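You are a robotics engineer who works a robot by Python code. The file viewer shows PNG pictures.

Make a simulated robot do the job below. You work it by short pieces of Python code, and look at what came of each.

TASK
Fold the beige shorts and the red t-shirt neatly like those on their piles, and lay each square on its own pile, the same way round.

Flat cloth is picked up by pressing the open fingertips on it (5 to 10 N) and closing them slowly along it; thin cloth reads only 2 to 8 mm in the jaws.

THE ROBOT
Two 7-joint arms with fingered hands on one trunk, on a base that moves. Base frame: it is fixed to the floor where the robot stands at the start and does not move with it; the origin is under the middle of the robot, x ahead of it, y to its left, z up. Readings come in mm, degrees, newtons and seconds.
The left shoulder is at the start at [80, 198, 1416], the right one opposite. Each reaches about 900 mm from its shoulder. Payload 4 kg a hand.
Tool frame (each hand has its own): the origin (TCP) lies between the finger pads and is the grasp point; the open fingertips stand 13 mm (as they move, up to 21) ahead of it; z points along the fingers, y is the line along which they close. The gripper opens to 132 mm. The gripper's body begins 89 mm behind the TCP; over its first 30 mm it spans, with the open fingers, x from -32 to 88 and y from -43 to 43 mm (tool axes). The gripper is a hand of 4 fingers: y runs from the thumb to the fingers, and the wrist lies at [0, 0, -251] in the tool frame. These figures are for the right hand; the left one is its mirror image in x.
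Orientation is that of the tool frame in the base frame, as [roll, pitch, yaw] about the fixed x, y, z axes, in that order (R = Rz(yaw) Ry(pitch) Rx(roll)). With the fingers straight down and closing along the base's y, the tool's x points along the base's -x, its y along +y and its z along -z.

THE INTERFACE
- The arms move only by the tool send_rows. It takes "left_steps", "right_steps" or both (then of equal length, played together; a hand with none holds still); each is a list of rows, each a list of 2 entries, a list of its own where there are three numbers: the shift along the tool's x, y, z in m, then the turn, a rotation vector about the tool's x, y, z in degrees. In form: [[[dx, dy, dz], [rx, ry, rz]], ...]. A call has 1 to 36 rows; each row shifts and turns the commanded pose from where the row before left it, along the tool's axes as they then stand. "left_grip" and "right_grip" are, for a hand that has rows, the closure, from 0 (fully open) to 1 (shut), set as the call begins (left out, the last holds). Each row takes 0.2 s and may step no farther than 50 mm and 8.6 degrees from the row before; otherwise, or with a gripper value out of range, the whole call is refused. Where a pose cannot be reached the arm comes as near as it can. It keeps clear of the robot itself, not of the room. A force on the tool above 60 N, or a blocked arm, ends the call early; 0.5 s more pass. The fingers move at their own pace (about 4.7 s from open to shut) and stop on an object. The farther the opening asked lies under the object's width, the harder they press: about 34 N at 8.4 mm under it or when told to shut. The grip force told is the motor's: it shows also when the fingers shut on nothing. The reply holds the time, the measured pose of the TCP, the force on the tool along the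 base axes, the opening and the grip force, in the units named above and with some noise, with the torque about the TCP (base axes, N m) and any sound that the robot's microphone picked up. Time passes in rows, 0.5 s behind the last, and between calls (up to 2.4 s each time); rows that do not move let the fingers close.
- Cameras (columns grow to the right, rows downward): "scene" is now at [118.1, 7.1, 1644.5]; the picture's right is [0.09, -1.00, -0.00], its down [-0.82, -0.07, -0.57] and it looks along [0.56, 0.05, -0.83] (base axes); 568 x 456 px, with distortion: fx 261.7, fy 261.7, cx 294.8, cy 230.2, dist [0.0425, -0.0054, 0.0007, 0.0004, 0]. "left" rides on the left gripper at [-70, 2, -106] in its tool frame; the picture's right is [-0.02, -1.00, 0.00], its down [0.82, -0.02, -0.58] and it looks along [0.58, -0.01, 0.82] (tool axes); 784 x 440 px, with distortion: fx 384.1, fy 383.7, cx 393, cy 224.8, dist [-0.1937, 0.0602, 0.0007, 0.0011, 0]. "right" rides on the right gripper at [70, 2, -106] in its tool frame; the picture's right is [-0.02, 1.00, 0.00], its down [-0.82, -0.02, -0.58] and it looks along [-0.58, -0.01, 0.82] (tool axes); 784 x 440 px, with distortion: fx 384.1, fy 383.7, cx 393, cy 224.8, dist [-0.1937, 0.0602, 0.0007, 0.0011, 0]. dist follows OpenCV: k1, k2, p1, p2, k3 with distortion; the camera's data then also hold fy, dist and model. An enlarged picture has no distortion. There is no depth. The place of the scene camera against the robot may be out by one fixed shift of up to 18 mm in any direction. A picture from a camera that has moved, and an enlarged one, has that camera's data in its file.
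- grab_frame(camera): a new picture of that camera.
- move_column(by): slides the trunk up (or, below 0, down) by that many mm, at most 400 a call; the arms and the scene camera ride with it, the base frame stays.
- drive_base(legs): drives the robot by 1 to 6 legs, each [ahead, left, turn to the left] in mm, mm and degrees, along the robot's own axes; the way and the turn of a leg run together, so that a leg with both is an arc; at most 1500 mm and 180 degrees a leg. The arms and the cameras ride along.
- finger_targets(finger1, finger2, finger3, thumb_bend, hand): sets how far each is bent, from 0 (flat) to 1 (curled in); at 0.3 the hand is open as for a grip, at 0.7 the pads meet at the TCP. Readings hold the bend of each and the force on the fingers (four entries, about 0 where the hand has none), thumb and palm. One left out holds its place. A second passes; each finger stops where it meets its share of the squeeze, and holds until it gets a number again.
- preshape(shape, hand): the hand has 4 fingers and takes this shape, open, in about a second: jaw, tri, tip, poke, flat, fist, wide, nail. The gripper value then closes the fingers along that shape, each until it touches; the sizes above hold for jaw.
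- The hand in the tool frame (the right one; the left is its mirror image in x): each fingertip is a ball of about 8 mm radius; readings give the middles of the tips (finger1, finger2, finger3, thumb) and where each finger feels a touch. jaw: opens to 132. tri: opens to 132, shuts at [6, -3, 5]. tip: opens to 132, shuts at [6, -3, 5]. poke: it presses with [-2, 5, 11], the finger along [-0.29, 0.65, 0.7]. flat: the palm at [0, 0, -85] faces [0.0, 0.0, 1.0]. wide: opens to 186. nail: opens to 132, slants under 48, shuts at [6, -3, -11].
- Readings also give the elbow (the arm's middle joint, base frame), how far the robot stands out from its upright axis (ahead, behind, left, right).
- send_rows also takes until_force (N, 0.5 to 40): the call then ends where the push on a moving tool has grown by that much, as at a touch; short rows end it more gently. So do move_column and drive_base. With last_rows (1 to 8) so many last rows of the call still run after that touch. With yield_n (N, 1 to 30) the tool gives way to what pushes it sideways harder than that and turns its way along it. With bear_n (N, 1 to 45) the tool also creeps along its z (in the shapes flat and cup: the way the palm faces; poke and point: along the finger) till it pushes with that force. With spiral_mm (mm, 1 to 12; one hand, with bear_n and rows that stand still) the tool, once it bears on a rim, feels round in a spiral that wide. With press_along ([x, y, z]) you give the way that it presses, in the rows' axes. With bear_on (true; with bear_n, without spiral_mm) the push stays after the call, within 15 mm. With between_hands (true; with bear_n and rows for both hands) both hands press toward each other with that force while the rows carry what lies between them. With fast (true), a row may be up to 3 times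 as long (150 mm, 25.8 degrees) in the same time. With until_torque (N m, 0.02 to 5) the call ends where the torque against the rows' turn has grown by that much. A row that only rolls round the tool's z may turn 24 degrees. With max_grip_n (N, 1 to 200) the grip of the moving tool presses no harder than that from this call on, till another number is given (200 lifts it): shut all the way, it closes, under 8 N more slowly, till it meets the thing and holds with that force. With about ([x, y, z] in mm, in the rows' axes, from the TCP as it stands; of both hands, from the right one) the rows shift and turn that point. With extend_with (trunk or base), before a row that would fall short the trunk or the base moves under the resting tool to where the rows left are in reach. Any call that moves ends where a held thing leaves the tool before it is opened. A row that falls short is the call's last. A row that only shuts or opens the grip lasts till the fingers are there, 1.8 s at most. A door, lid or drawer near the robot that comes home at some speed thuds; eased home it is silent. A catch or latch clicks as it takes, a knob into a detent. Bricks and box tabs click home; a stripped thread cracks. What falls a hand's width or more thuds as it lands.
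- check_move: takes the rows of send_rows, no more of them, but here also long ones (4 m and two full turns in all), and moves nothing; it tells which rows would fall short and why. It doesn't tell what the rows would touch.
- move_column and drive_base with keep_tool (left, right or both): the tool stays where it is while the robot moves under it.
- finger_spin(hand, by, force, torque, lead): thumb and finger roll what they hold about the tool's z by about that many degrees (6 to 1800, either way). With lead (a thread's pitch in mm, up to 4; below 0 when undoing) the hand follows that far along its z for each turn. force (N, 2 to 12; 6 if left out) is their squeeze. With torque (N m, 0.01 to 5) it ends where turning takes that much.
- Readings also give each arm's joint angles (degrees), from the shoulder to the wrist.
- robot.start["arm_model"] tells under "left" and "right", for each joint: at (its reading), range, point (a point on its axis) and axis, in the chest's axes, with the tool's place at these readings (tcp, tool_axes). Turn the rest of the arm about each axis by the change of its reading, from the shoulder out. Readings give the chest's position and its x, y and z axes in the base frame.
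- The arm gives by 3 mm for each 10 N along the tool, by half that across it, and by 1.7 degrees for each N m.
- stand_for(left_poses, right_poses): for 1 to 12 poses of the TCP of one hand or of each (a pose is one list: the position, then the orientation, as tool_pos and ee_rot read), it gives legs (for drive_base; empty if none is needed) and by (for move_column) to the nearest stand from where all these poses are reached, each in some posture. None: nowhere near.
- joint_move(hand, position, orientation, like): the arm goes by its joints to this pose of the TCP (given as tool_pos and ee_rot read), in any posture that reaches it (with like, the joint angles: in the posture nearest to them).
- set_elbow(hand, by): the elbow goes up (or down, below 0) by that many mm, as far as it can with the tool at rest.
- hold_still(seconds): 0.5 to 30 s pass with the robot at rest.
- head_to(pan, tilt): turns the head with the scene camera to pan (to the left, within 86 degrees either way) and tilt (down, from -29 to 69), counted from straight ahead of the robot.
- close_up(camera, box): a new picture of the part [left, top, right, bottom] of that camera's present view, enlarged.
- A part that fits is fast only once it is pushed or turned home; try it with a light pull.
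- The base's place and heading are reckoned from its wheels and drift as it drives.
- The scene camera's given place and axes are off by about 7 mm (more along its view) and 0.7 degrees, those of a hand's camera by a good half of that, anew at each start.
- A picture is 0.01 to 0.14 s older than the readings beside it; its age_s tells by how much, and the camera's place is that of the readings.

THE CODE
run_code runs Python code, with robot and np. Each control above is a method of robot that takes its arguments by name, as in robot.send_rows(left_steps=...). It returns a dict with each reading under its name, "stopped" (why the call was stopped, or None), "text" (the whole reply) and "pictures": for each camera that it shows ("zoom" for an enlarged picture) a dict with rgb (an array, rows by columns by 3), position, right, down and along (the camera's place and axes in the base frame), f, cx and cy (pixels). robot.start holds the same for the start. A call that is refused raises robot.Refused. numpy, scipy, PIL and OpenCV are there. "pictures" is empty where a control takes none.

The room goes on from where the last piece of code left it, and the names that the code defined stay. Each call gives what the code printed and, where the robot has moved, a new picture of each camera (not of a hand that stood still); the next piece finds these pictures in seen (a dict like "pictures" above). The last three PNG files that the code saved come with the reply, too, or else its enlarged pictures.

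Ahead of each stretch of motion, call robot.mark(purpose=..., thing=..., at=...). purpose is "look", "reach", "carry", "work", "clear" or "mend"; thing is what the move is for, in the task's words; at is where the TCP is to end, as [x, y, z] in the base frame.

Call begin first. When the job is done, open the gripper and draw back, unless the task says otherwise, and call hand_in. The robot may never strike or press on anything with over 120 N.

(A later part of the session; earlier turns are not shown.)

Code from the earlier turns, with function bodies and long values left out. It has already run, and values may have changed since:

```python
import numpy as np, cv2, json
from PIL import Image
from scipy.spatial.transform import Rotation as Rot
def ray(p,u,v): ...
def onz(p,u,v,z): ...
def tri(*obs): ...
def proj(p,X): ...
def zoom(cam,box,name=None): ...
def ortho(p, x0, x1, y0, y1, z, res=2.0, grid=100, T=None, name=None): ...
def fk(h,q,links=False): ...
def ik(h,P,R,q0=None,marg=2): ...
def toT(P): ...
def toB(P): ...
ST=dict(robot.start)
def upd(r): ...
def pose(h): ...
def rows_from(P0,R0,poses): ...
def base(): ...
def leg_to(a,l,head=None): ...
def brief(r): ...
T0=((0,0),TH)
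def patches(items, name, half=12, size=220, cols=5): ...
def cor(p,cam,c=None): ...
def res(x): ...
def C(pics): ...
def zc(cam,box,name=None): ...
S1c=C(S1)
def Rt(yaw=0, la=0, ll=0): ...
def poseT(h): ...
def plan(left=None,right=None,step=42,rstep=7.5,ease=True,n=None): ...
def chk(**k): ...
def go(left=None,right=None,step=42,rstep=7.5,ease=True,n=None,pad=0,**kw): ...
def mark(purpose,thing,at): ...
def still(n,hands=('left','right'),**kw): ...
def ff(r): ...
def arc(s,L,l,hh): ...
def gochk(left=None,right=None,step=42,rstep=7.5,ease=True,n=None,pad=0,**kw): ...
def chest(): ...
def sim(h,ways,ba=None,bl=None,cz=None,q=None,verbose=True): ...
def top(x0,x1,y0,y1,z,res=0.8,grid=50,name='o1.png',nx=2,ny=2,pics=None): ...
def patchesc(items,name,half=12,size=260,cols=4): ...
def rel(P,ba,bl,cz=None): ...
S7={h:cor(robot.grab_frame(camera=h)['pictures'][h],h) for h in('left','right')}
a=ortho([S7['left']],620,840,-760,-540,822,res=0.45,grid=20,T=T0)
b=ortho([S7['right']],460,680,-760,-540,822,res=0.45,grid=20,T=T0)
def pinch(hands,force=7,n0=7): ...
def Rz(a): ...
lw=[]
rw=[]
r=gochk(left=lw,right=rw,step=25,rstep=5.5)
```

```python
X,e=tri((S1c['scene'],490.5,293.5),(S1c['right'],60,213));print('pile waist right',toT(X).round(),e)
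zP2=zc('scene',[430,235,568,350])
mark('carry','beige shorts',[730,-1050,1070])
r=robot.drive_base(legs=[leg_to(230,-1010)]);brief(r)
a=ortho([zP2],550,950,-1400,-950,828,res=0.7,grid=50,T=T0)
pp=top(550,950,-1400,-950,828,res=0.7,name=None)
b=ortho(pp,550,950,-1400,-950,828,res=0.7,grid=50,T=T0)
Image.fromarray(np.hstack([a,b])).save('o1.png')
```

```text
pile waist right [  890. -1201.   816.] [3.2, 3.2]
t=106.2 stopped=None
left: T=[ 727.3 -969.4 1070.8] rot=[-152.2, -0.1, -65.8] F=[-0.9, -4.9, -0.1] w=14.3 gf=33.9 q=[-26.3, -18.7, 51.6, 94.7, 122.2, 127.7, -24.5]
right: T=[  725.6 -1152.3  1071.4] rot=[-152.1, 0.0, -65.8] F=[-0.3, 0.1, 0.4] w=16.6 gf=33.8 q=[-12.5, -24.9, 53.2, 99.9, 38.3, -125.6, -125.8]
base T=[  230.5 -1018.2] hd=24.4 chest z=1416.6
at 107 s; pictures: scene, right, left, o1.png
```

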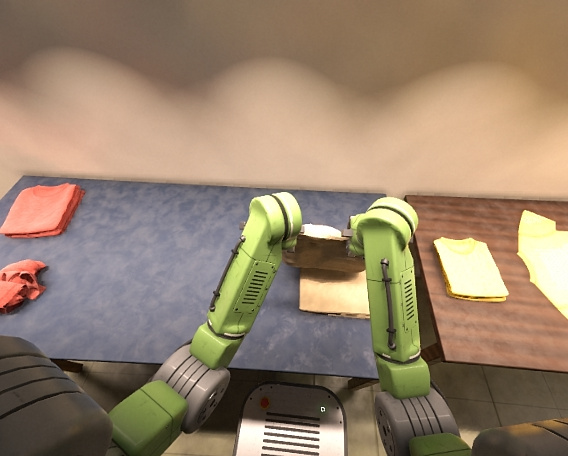

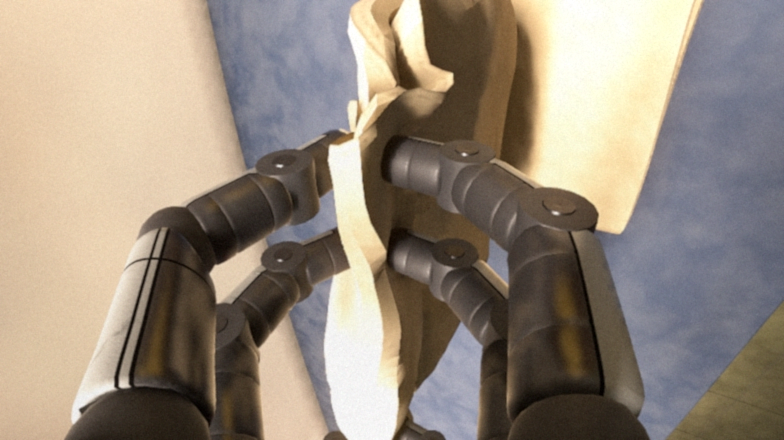

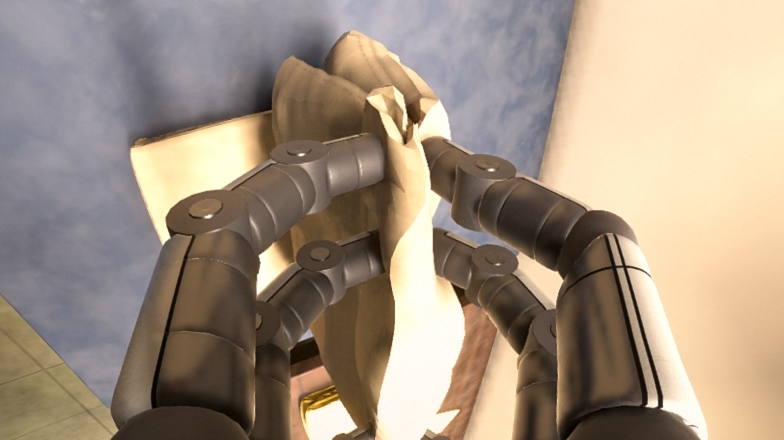

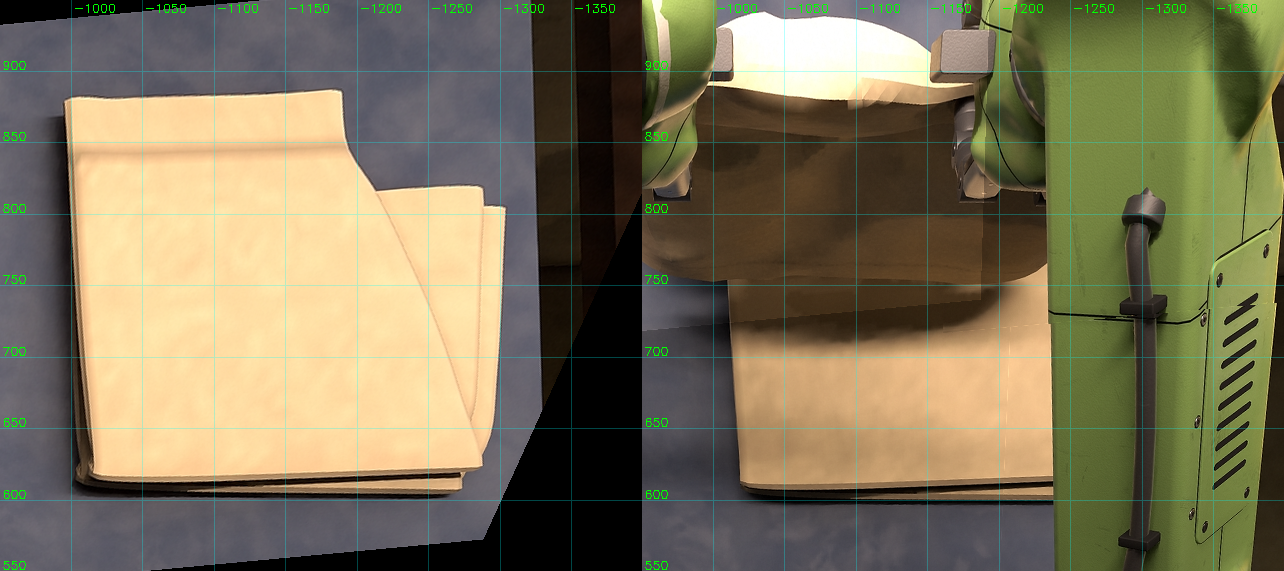

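```python
S8=C(seen)
X=[608,-1019,824]
pk=patchesc([(c,toB(X),S8[c]) for c in('scene','left','right')],'p1.png',half=10,size=330,cols=3)
```

```text
at 107 s; pictures: p1.png
```

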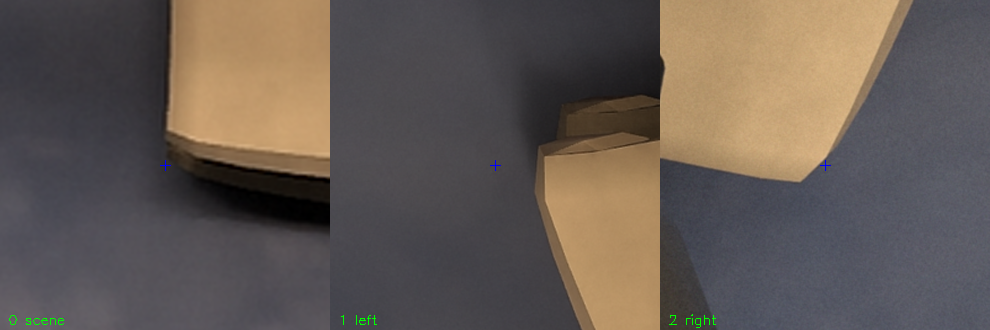

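```python
X,e=tri(pk(0,167,130),pk(1,546,155),pk(2,801,182));print(toT(X).round(1),e)
def pair(ca,cl,z,th,ln,half=91):
    d=half*np.array([np.cos(np.radians(th)),np.sin(np.radians(th))]);R=Rz(th)@Rt(0,ll=-ln)
    return ([ca+d[0],cl+d[1],z],R),([ca-d[0],cl-d[1],z],R)
W=[pair(850,-1115,1085,91,30),pair(925,-1134,1065,92,32),pair(850,-1137,1000,92,31),pair(770,-1140,928,92,28),pair(692,-1142,868,92,24)]
lw,rw=[w[0] for w in W],[w[1] for w in W]
p=chk(left=lw,right=rw,step=24,rstep=5)
```

```text
[  613.  -1018.1   828.3] [0.9, 1.9, 2.0]
24 rows: every row is in reach
at 107 s; pictures: scene
```

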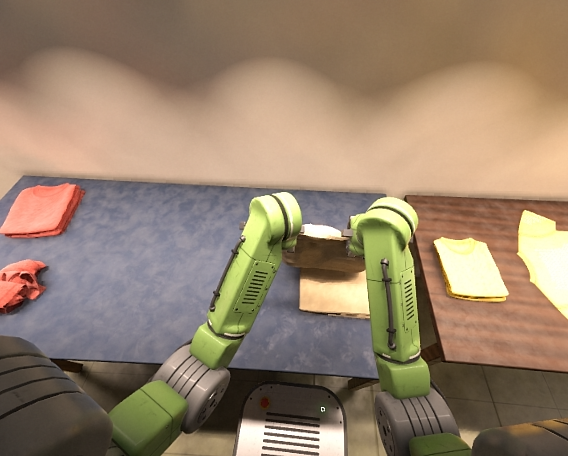

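```python
mark('carry','beige shorts',[692,-1142,868])
r=gochk(left=lw,right=rw,step=24,rstep=5)
pp=top(550,950,-1400,-950,838,res=0.5)
```

```text
t=112.7 stopped=None
left: T=[  688.5 -1053.7   867.9] rot=[-155.8, 0.2, -63.8] F=[0.3, -2.5, 0.6] w=14.3 gf=34.2 q=[-40.3, -9.5, 25.0, 81.1, 135.3, 94.1, 14.6]
right: T=[  695.4 -1234.8   867.8] rot=[-155.7, 0.1, -63.7] F=[0.6, 0.0, 2.2] w=16.6 gf=34.1 q=[3.7, -26.2, 30.3, 91.9, 27.3, -85.2, -161.4]
base T=[  230.4 -1018.6] hd=24.4 chest z=1416.6
left joints allow a turn about the tool's z of: [190.0, -160.0]
right joints allow a turn about the tool's z of: [330.0, -10.0]
at 113 s; pictures: scene, right, left, o1.png
```

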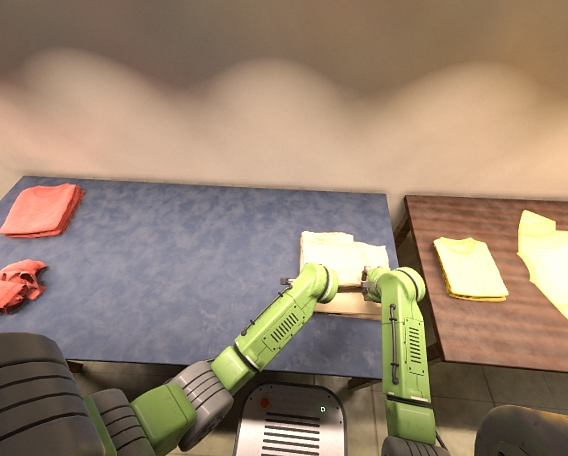

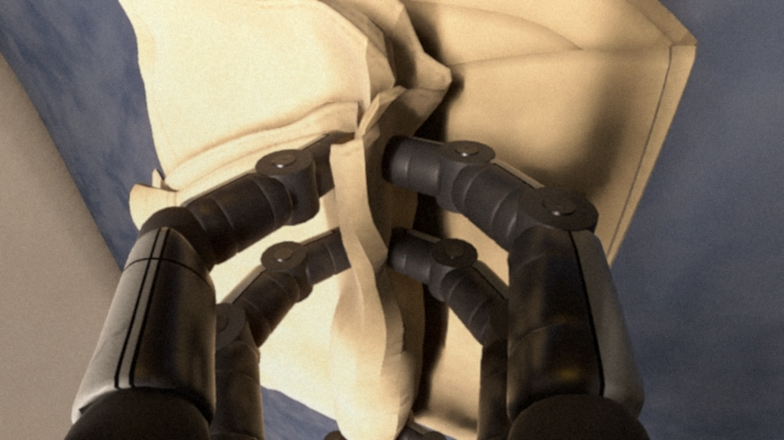

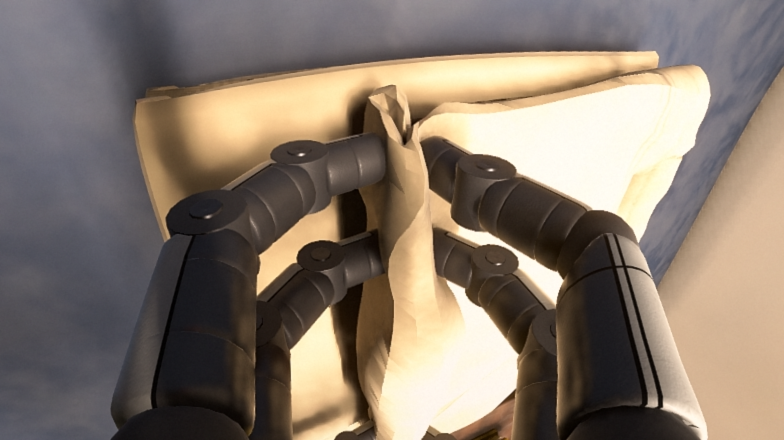

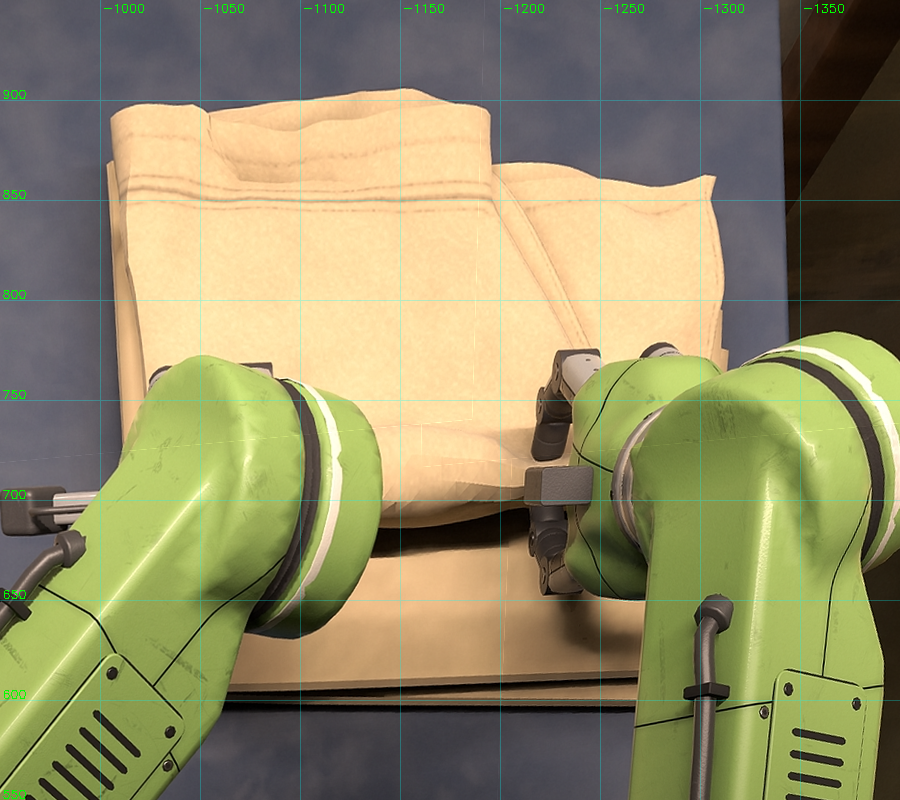

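```python
mark('carry','beige shorts',[665,-1141,863])
l_,r_=pair(665,-1140,863,91.5,22)
r=gochk(left=[l_],right=[r_],step=12)
mark('clear','beige shorts',[665,-1141,990])
r=still(5,left_grip=0.55,right_grip=0.55)
r=gochk(left=[([660,-1049,905],None),([650,-935,985],Rt(75,la=12))],right=[([664,-1231,905],None),([640,-1330,985],Rt(70,la=12))],step=35)
pp=top(550,950,-1400,-950,840,res=0.5)
```

```text
t=113.9 stopped=None
left: T=[  663.1 -1049.4   864.4] rot=[-158.0, 0.1, -63.8] F=[2.1, -2.1, 1.0] w=14.3 gf=34.3 q=[-41.5, -12.8, 25.9, 83.7, 135.3, 96.9, 14.4]
right: T=[  668.3 -1230.6   863.5] rot=[-158.2, 0.0, -64.0] F=[3.0, -0.1, 4.2] w=16.4 gf=34.1 q=[2.8, -29.7, 31.1, 94.1, 27.4, -87.8, -159.0]
base T=[  230.5 -1018.6] hd=24.4 chest z=1416.6
left joints allow a turn about the tool's z of: [190.0, -160.0]
right joints allow a turn about the tool's z of: [330.0, -10.0]
t=116.2 stopped=None
left: T=[  662.6 -1049.1   863.6] rot=[-158.2, 0.1, -64.1] F=[-0.3, -1.6, 0.5] w=60.3 gf=0.1 q=[-41.3, -12.7, 25.9, 83.6, 135.6, 96.9, 13.9]
right: T=[  668.3 -1230.7   863.4] rot=[-158.3, 0.1, -64.0] F=[1.1, -1.2, 1.3] w=59.8 gf=0.0 q=[2.8, -29.6, 31.2, 94.0, 27.6, -88.0, -158.9]
base T=[  230.5 -1018.6] hd=24.4 chest z=1416.6
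left joints allow a turn about the tool's z of: [190.0, -160.0]
right joints allow a turn about the tool's z of: [330.0, -10.0]
t=118.1 stopped=None
left: T=[ 649.2 -934.7  984.1] rot=[-168.3, 2.7, -79.9] F=[-2.0, -3.4, 0.3] w=60.1 gf=0.1 q=[-20.7, -29.2, 51.5, 93.9, 127.4, 132.3, -43.6]
right: T=[  638.9 -1329.6   984.9] rot=[-168.7, 4.0, -85.1] F=[1.4, -1.6, -0.8] w=59.8 gf=0.0 q=[21.6, -33.4, 55.7, 92.7, 51.9, -130.6, -133.0]
base T=[  230.4 -1018.6] hd=24.4 chest z=1416.6
left joints allow a turn about the tool's z of: [140.0, -230.0]
right joints allow a turn about the tool's z of: [90.0, -50.0]
at 118 s; pictures: scene, right, left, o1.png
```

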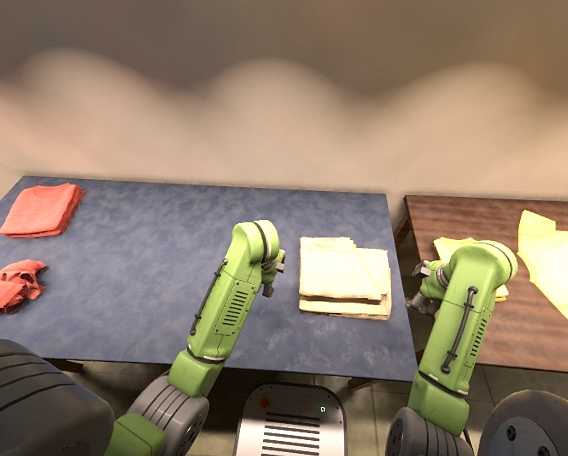

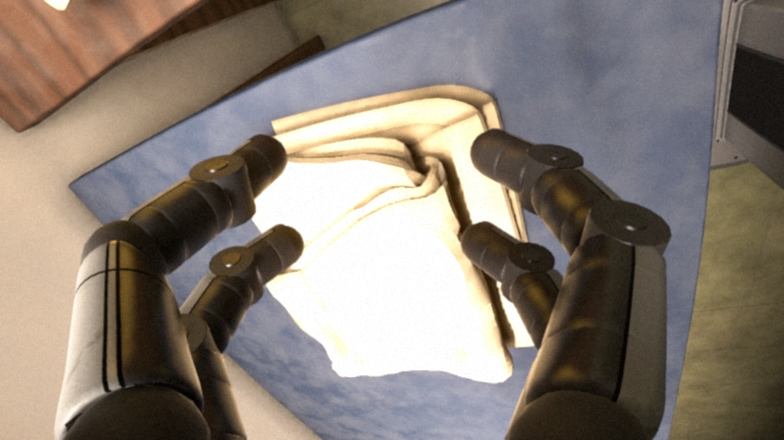

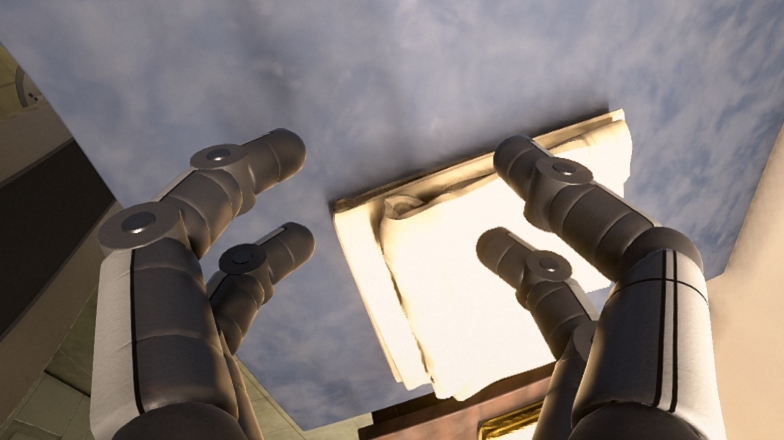

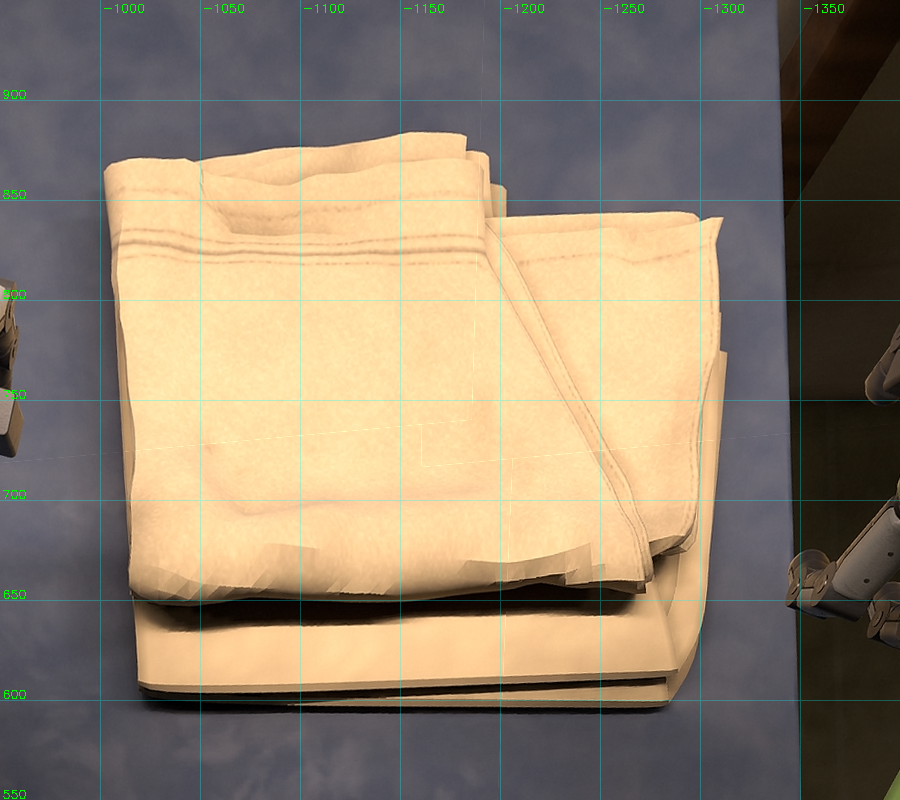

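```python
a=zc('left',[330,165,490,255],'za.png');b=zc('right',[350,115,490,215],'zb.png');c=zc('scene',[290,275,400,325],'zc.png')
```

```text
at 118 s; pictures: za.png, zb.png, zc.png
```

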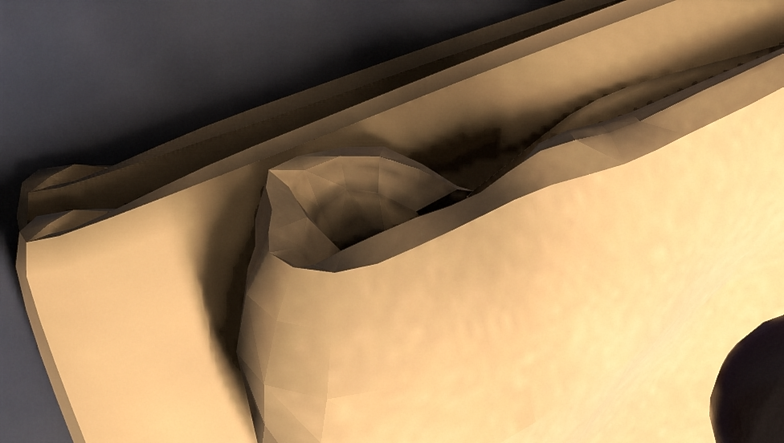

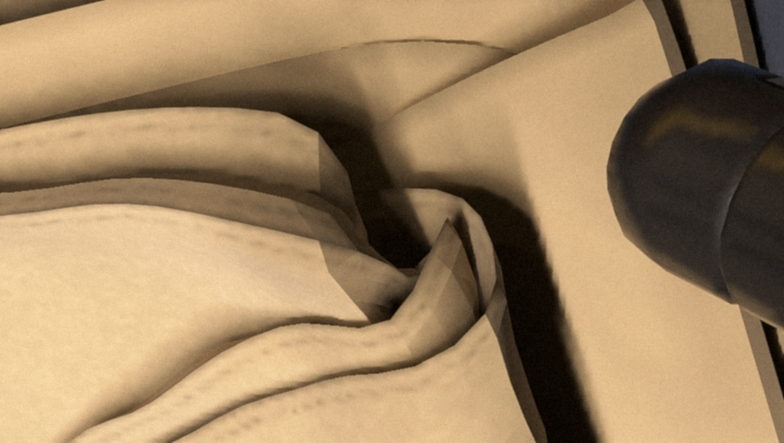

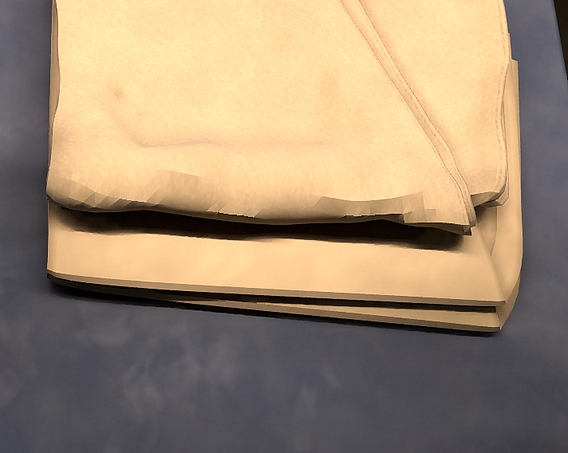

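```python
l0,r0=pair(672,-1142,890,91.5,0,half=88);l1,r1=pair(672,-1142,849,91.5,0,half=88);l2,r2=pair(668,-1142,868,91.5,-30,half=88)
p=chk(left=[l0,l1,l2],right=[r0,r1,r2])
mark('mend','beige shorts',l0[0])
r=gochk(left=[l0],right=[r0],left_grip=0.63,right_grip=0.63)
S9={h:cor(robot.grab_frame(camera=h)['pictures'][h],h) for h in('left','right')}
a=ortho([S9['left']],590,760,-1160,-980,848,res=0.35,grid=20,T=T0)
b=ortho([S9['right']],590,760,-1310,-1130,848,res=0.35,grid=20,T=T0)
Image.fromarray(np.hstack([a,b])).save('o1.png')
```

```text
11 rows: every row is in reach
t=120.3 stopped=None
left: T=[  670.6 -1053.1   889.7] rot=[179.9, 0.5, -64.3] F=[-0.2, -1.5, -0.1] w=48.4 gf=0.0 q=[-32.6, 0.1, 31.5, 68.4, 135.9, 124.8, -9.8]
right: T=[  675.7 -1231.6   889.8] rot=[179.9, 0.1, -64.2] F=[0.7, -0.3, 0.4] w=48.9 gf=0.1 q=[1.7, -17.3, 44.1, 73.6, 43.9, -125.0, -139.4]
base T=[  230.5 -1018.6] hd=24.4 chest z=1416.6
left joints allow a turn about the tool's z of: [170.0, -180.0]
right joints allow a turn about the tool's z of: [320.0, -30.0]
at 120 s; pictures: scene, right, left, o1.png
```

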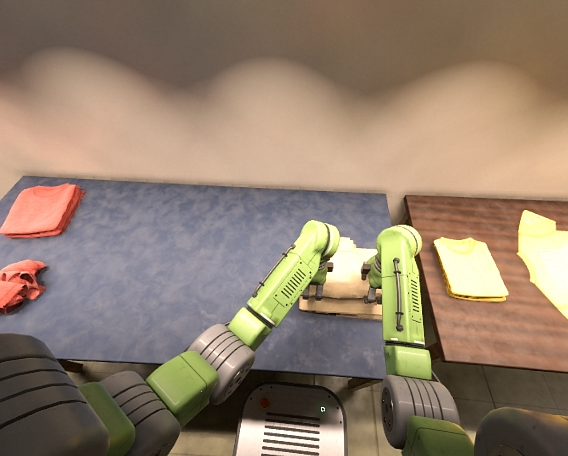

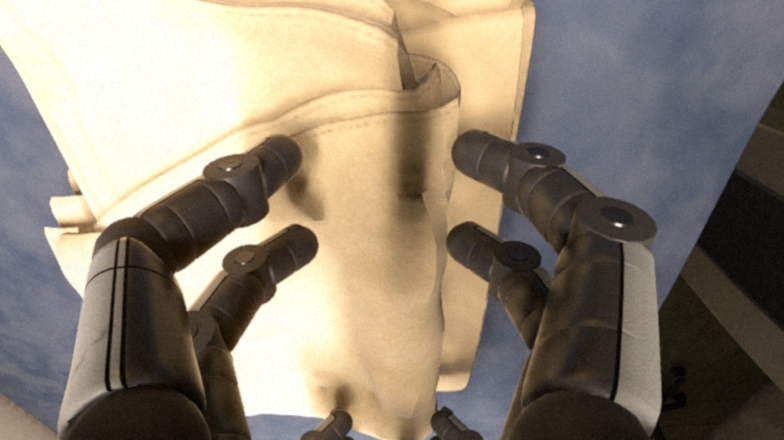

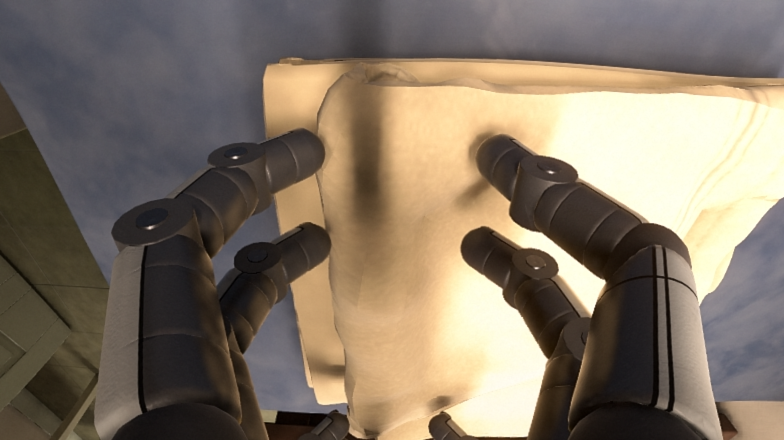

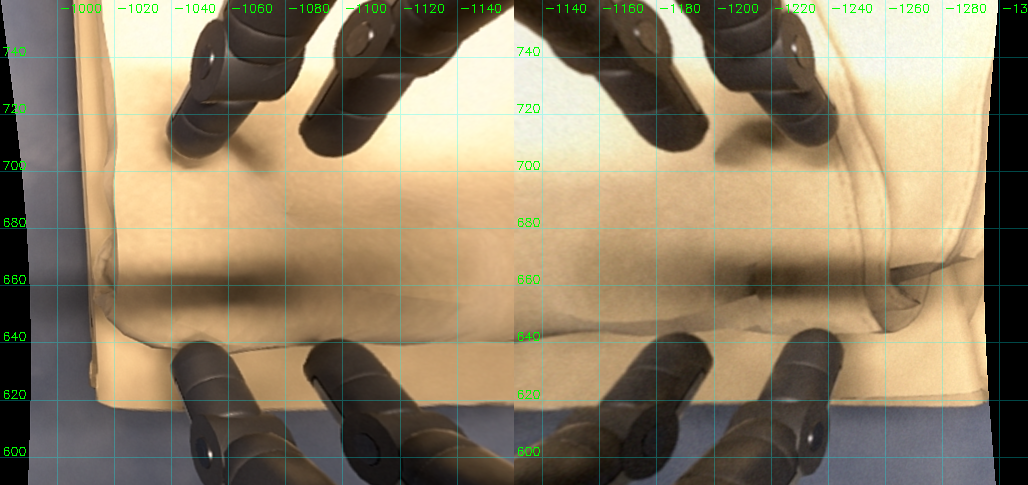

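```python
mark('mend','beige shorts',[659,-1054,850])
r=gochk(left=[([659,-1054,875],None),([659,-1054,850],None)],right=[([666,-1230,875],None),([666,-1230,850],None)],step=15)
r=go(left=[([668,-1054,850],None)],right=[([675,-1230,850],None)],n=5,ease=False,pad=2,left_grip=1,right_grip=1)
l2,r2=pair(668,-1142,872,92,-32,half=88)
r=gochk(left=[([668,-1054,862],None),l2],right=[([675,-1230,862],None),r2],step=12,rstep=6)
_=zc('left',[290,30,500,170],'za.png');_=zc('right',[290,20,520,170],'zb.png')
```

```text
t=121.8 stopped=None
left: T=[  659.3 -1055.1   853.2] rot=[-179.6, 0.3, -64.3] F=[-1.5, -2.0, 10.0] w=48.4 gf=0.1 q=[-33.7, 0.6, 26.3, 67.7, 140.8, 116.0, -3.6]
right: T=[  666.8 -1229.5   854.1] rot=[-179.4, 0.1, -64.2] F=[0.1, -1.2, 8.1] w=48.9 gf=0.0 q=[1.5, -16.8, 38.7, 73.2, 38.9, -116.2, -144.3]
base T=[  230.4 -1018.6] hd=24.4 chest z=1416.9
left joints allow a turn about the tool's z of: [170.0, -170.0]
right joints allow a turn about the tool's z of: [320.0, -30.0]
t=123.8 stopped=None
left: T=[  667.3 -1055.    853.3] rot=[-179.3, -0.1, -64.3] F=[-2.5, -3.3, 13.3] w=21.8 gf=0.0 q=[-32.9, 2.0, 25.7, 66.7, 141.6, 114.9, -3.8]
right: T=[  675.2 -1229.7   852.9] rot=[-179.2, 0.2, -64.2] F=[-0.7, -0.8, 14.3] w=27.6 gf=23.5 q=[1.6, -14.8, 38.0, 71.7, 38.5, -115.3, -144.9]
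base T=[  230.3 -1018.5] hd=24.4 chest z=1416.7
left joints allow a turn about the tool's z of: [170.0, -170.0]
right joints allow a turn about the tool's z of: [320.0, -30.0]
t=126.2 stopped=None
left: T=[  666.7 -1053.9   864.9] rot=[147.7, 0.4, -63.6] F=[1.5, -3.8, -0.8] w=19.0 gf=34.2 q=[-24.7, 39.2, 8.0, 26.5, 147.7, 128.9, -19.7]
right: T=[  672.1 -1229.7   865.6] rot=[147.7, -0.2, -63.9] F=[1.6, 4.1, 1.2] w=22.9 gf=34.2 q=[0.5, 17.2, 33.0, 28.2, 54.9, -143.2, -126.0]
base T=[  230.5 -1018.6] hd=24.4 chest z=1416.6
left joints allow a turn about the tool's z of: [150.0, -190.0]
right joints allow a turn about the tool's z of: [310.0, -60.0]
at 127 s; pictures: scene, right, left, za.png, zb.png
```

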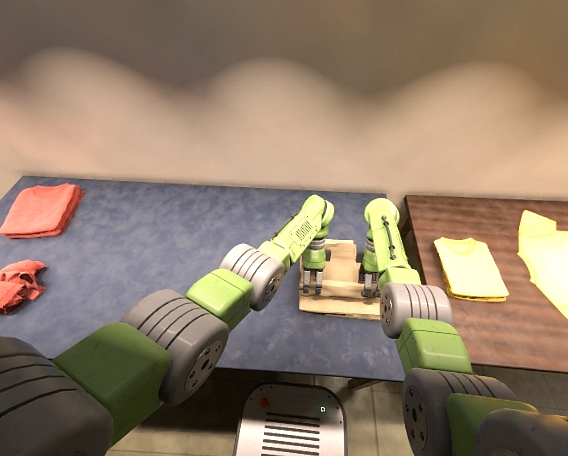

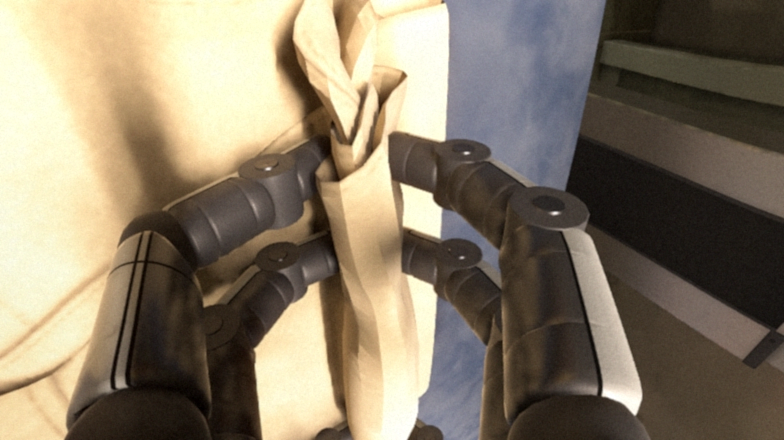

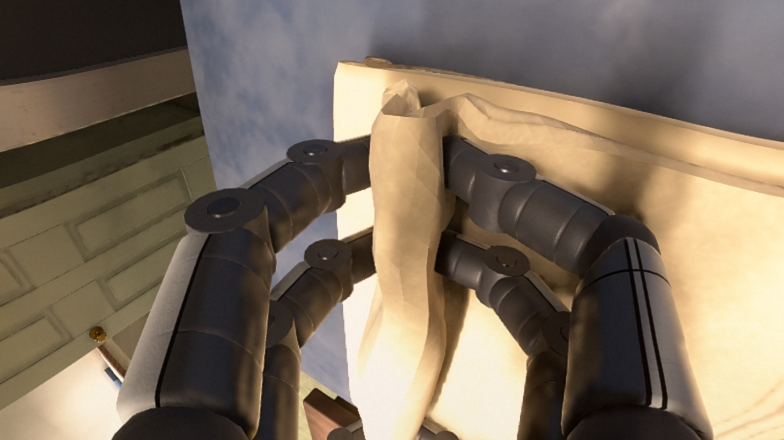

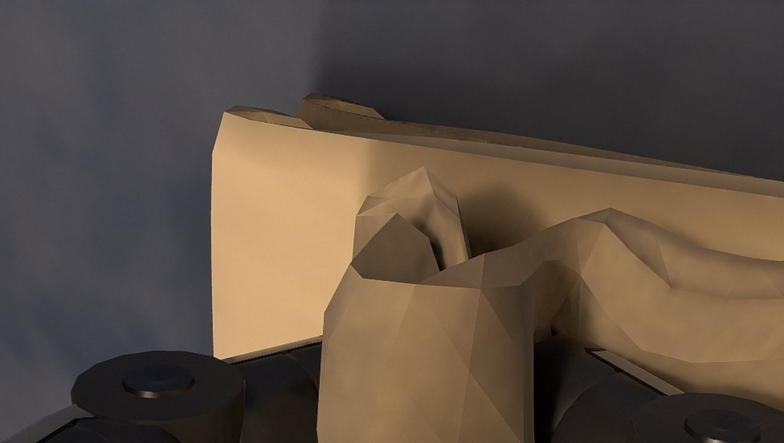

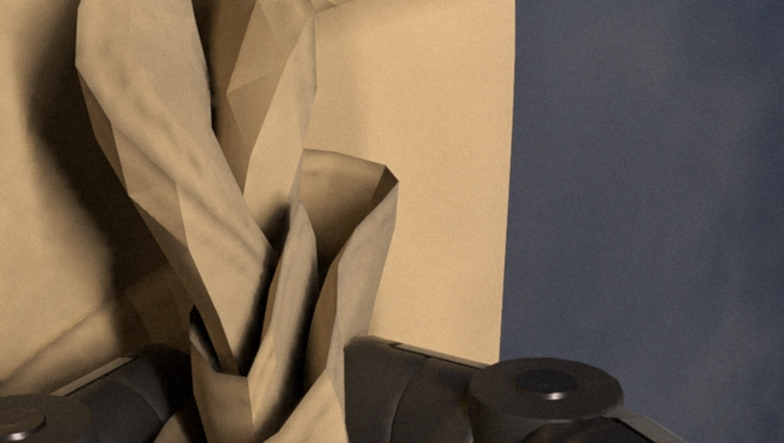

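```python
mark('mend','beige shorts',[648,-1054,877])
r=go(left=[([648,-1054,877],None)],right=[([654,-1230,877],None)],n=8,ease=False,pad=2,left_grip=0.5,right_grip=0.5)
_=zc('left',[240,30,520,190],'za.png');_=zc('right',[260,20,540,190],'zb.png')
```

```text
t=130.3 stopped=None
left: T=[  645.7 -1052.8   877.4] rot=[147.2, 0.3, -63.6] F=[-1.0, -1.4, 0.8] w=65.8 gf=0.1 q=[-25.4, 27.4, 20.3, 31.8, 141.7, 139.3, -24.6]
right: T=[  651.7 -1231.3   876.3] rot=[147.3, -0.2, -63.8] F=[0.1, 1.6, 1.9] w=66.0 gf=0.0 q=[0.6, 8.8, 43.2, 28.4, 58.9, -148.6, -122.0]
base T=[  230.4 -1018.6] hd=24.4 chest z=1416.6
left joints allow a turn about the tool's z of: [150.0, -200.0]
right joints allow a turn about the tool's z of: [300.0, -60.0]
at 130 s; pictures: scene, right, left, za.png, zb.png
```

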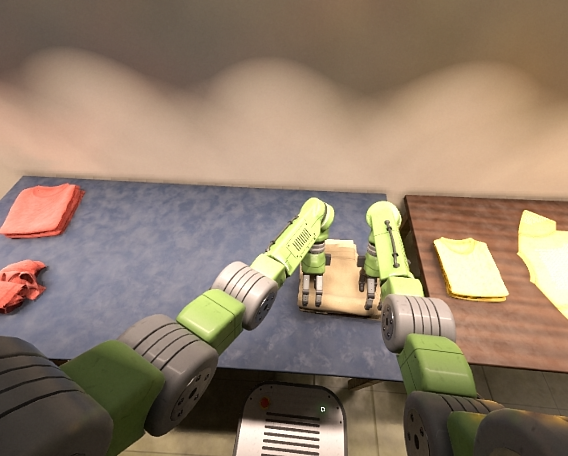

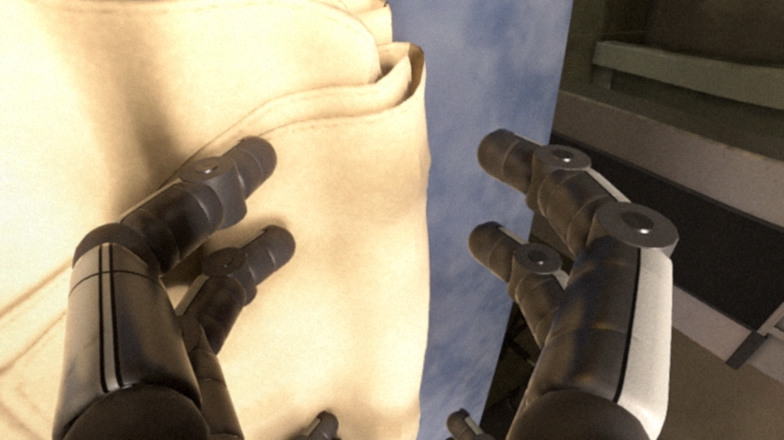

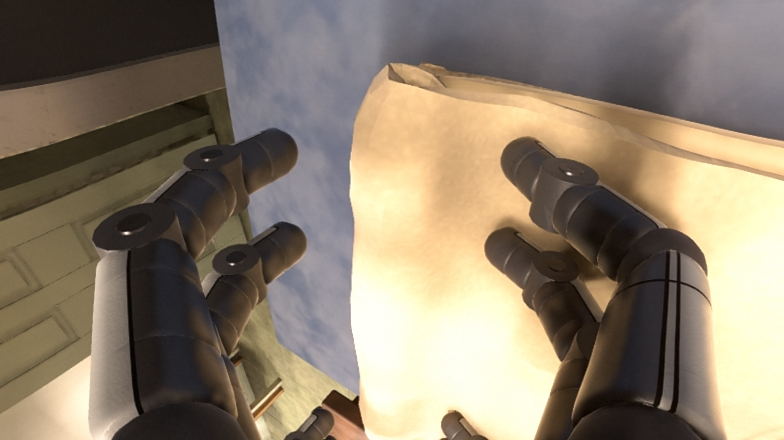

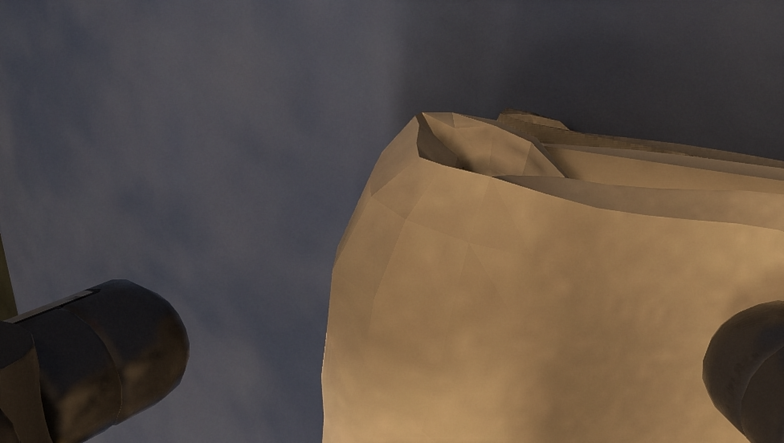

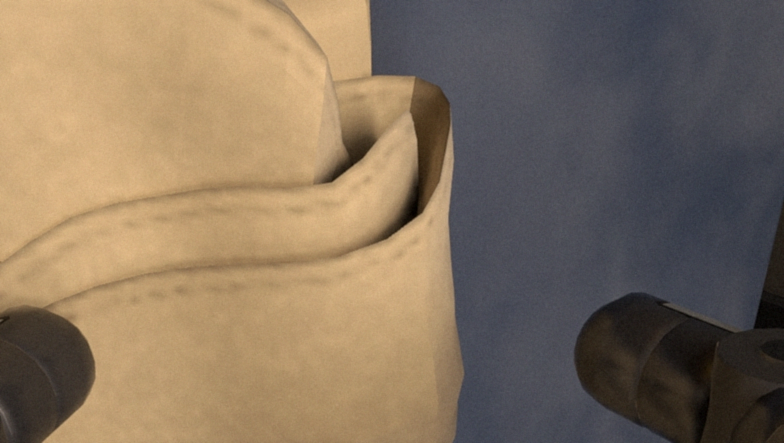

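```python
mark('clear','beige shorts',[650,-900,1000])
r=gochk(left=[([645,-1050,915],Rt(91,la=-26)),([660,-880,1010],Rt(90,la=0))],right=[([651,-1235,915],Rt(91,la=-26)),([640,-1340,1010],Rt(70,la=0))],step=35)
pp=top(550,950,-1400,-950,845,res=0.5)
_=zc('left',[280,100,680,420],'za.png');_=zc('right',[200,60,600,400],'zb.png')
```

```text
t=132.4 stopped=None
left: T=[ 659.5 -878.8 1010.8] rot=[-180.0, -0.4, -65.4] F=[0.6, -1.7, 0.0] w=65.8 gf=0.1 q=[-8.5, -31.0, 74.8, 69.2, 119.7, 148.6, -51.6]
right: T=[  641.  -1338.9  1009.8] rot=[179.8, -0.1, -85.5] F=[0.6, 0.3, -0.5] w=66.0 gf=0.1 q=[19.7, -32.6, 77.9, 66.4, 58.5, -146.0, -121.4]
base T=[  230.5 -1018.6] hd=24.4 chest z=1416.6
left joints allow a turn about the tool's z of: [130.0, -230.0]
right joints allow a turn about the tool's z of: [300.0, -60.0]
at 132 s; pictures: scene, right, left, o1.png, za.png, zb.png
```

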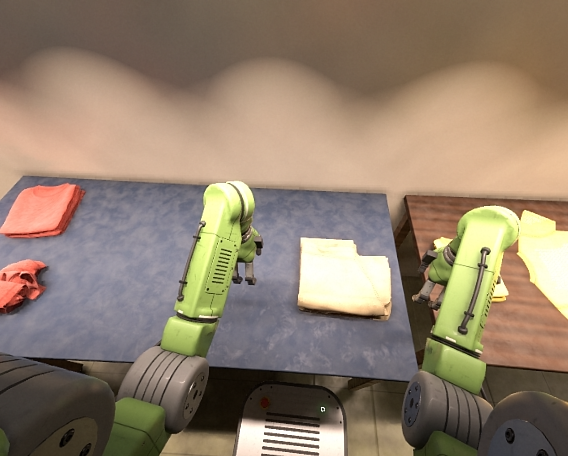

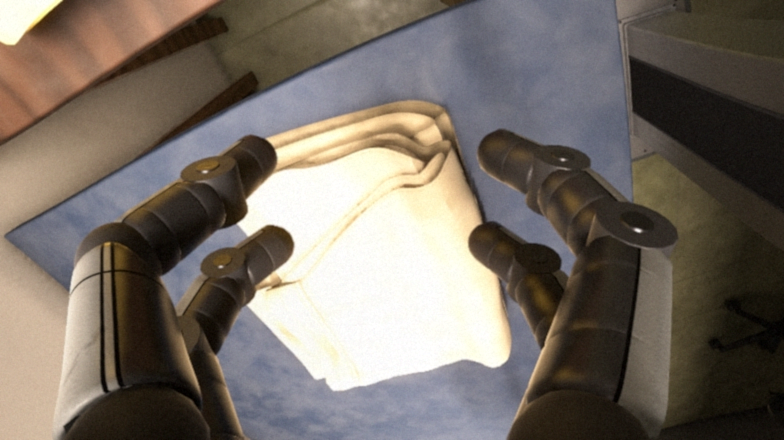

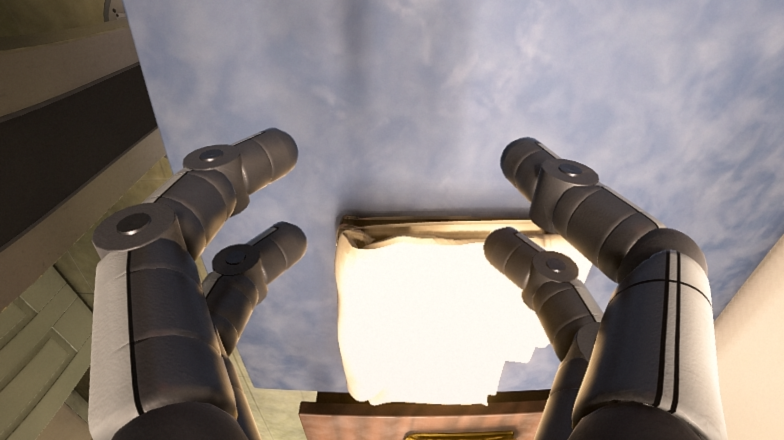

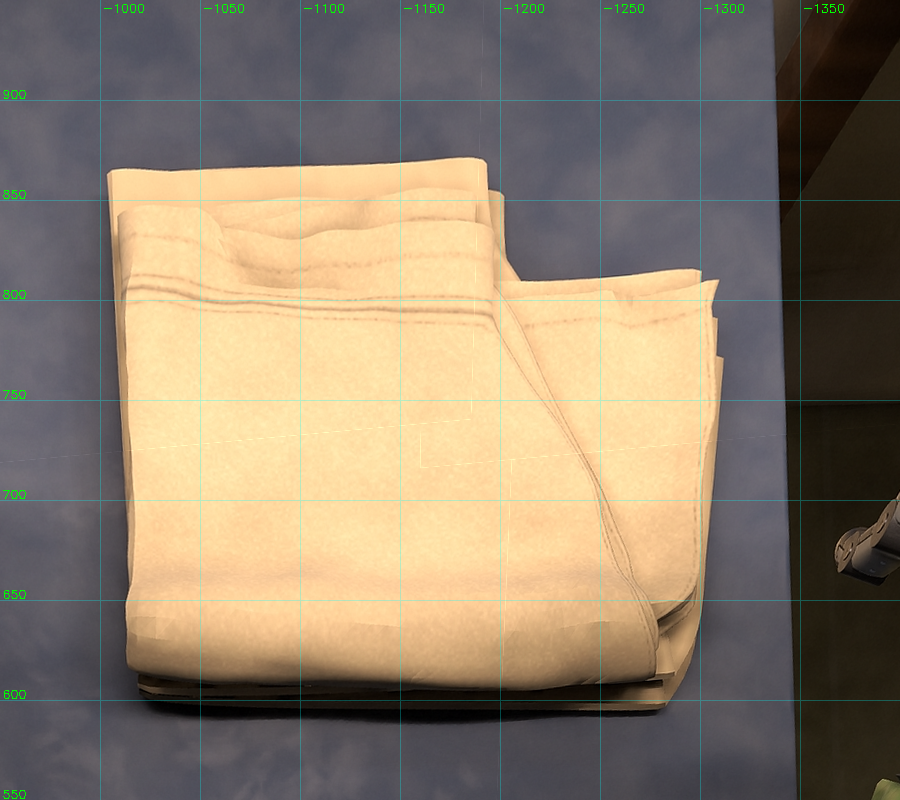

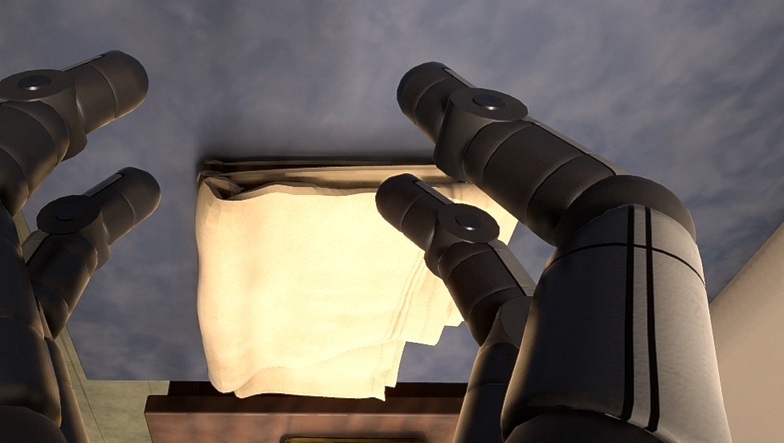

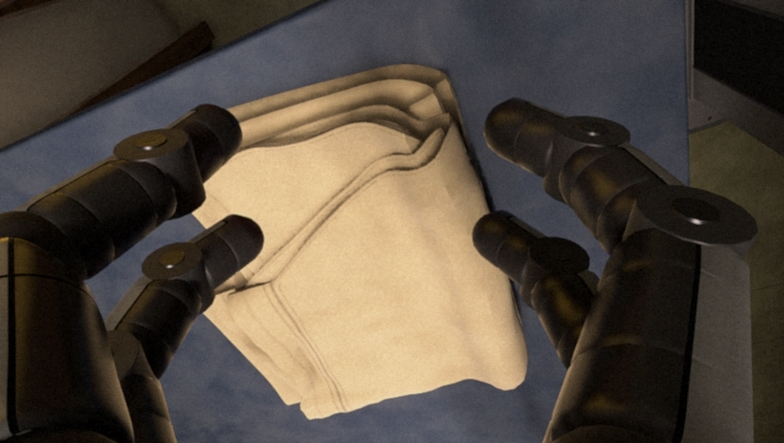

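```python
a=zc('left',[325,205,455,280],'za.png');b=zc('right',[360,100,490,200],'zb.png');c=zc('left',[330,340,460,415],'zc.png')
S10=C(seen)
print('hump right',[ (toT(X).round(),e) for X,e in [tri((S10['right'],447,152),(S10['scene'],381,311))]])
```

```text
hump right [(array([  619., -1270.,   842.]), [4.8, 4.8])]
at 132 s; pictures: za.png, zb.png, zc.png
```

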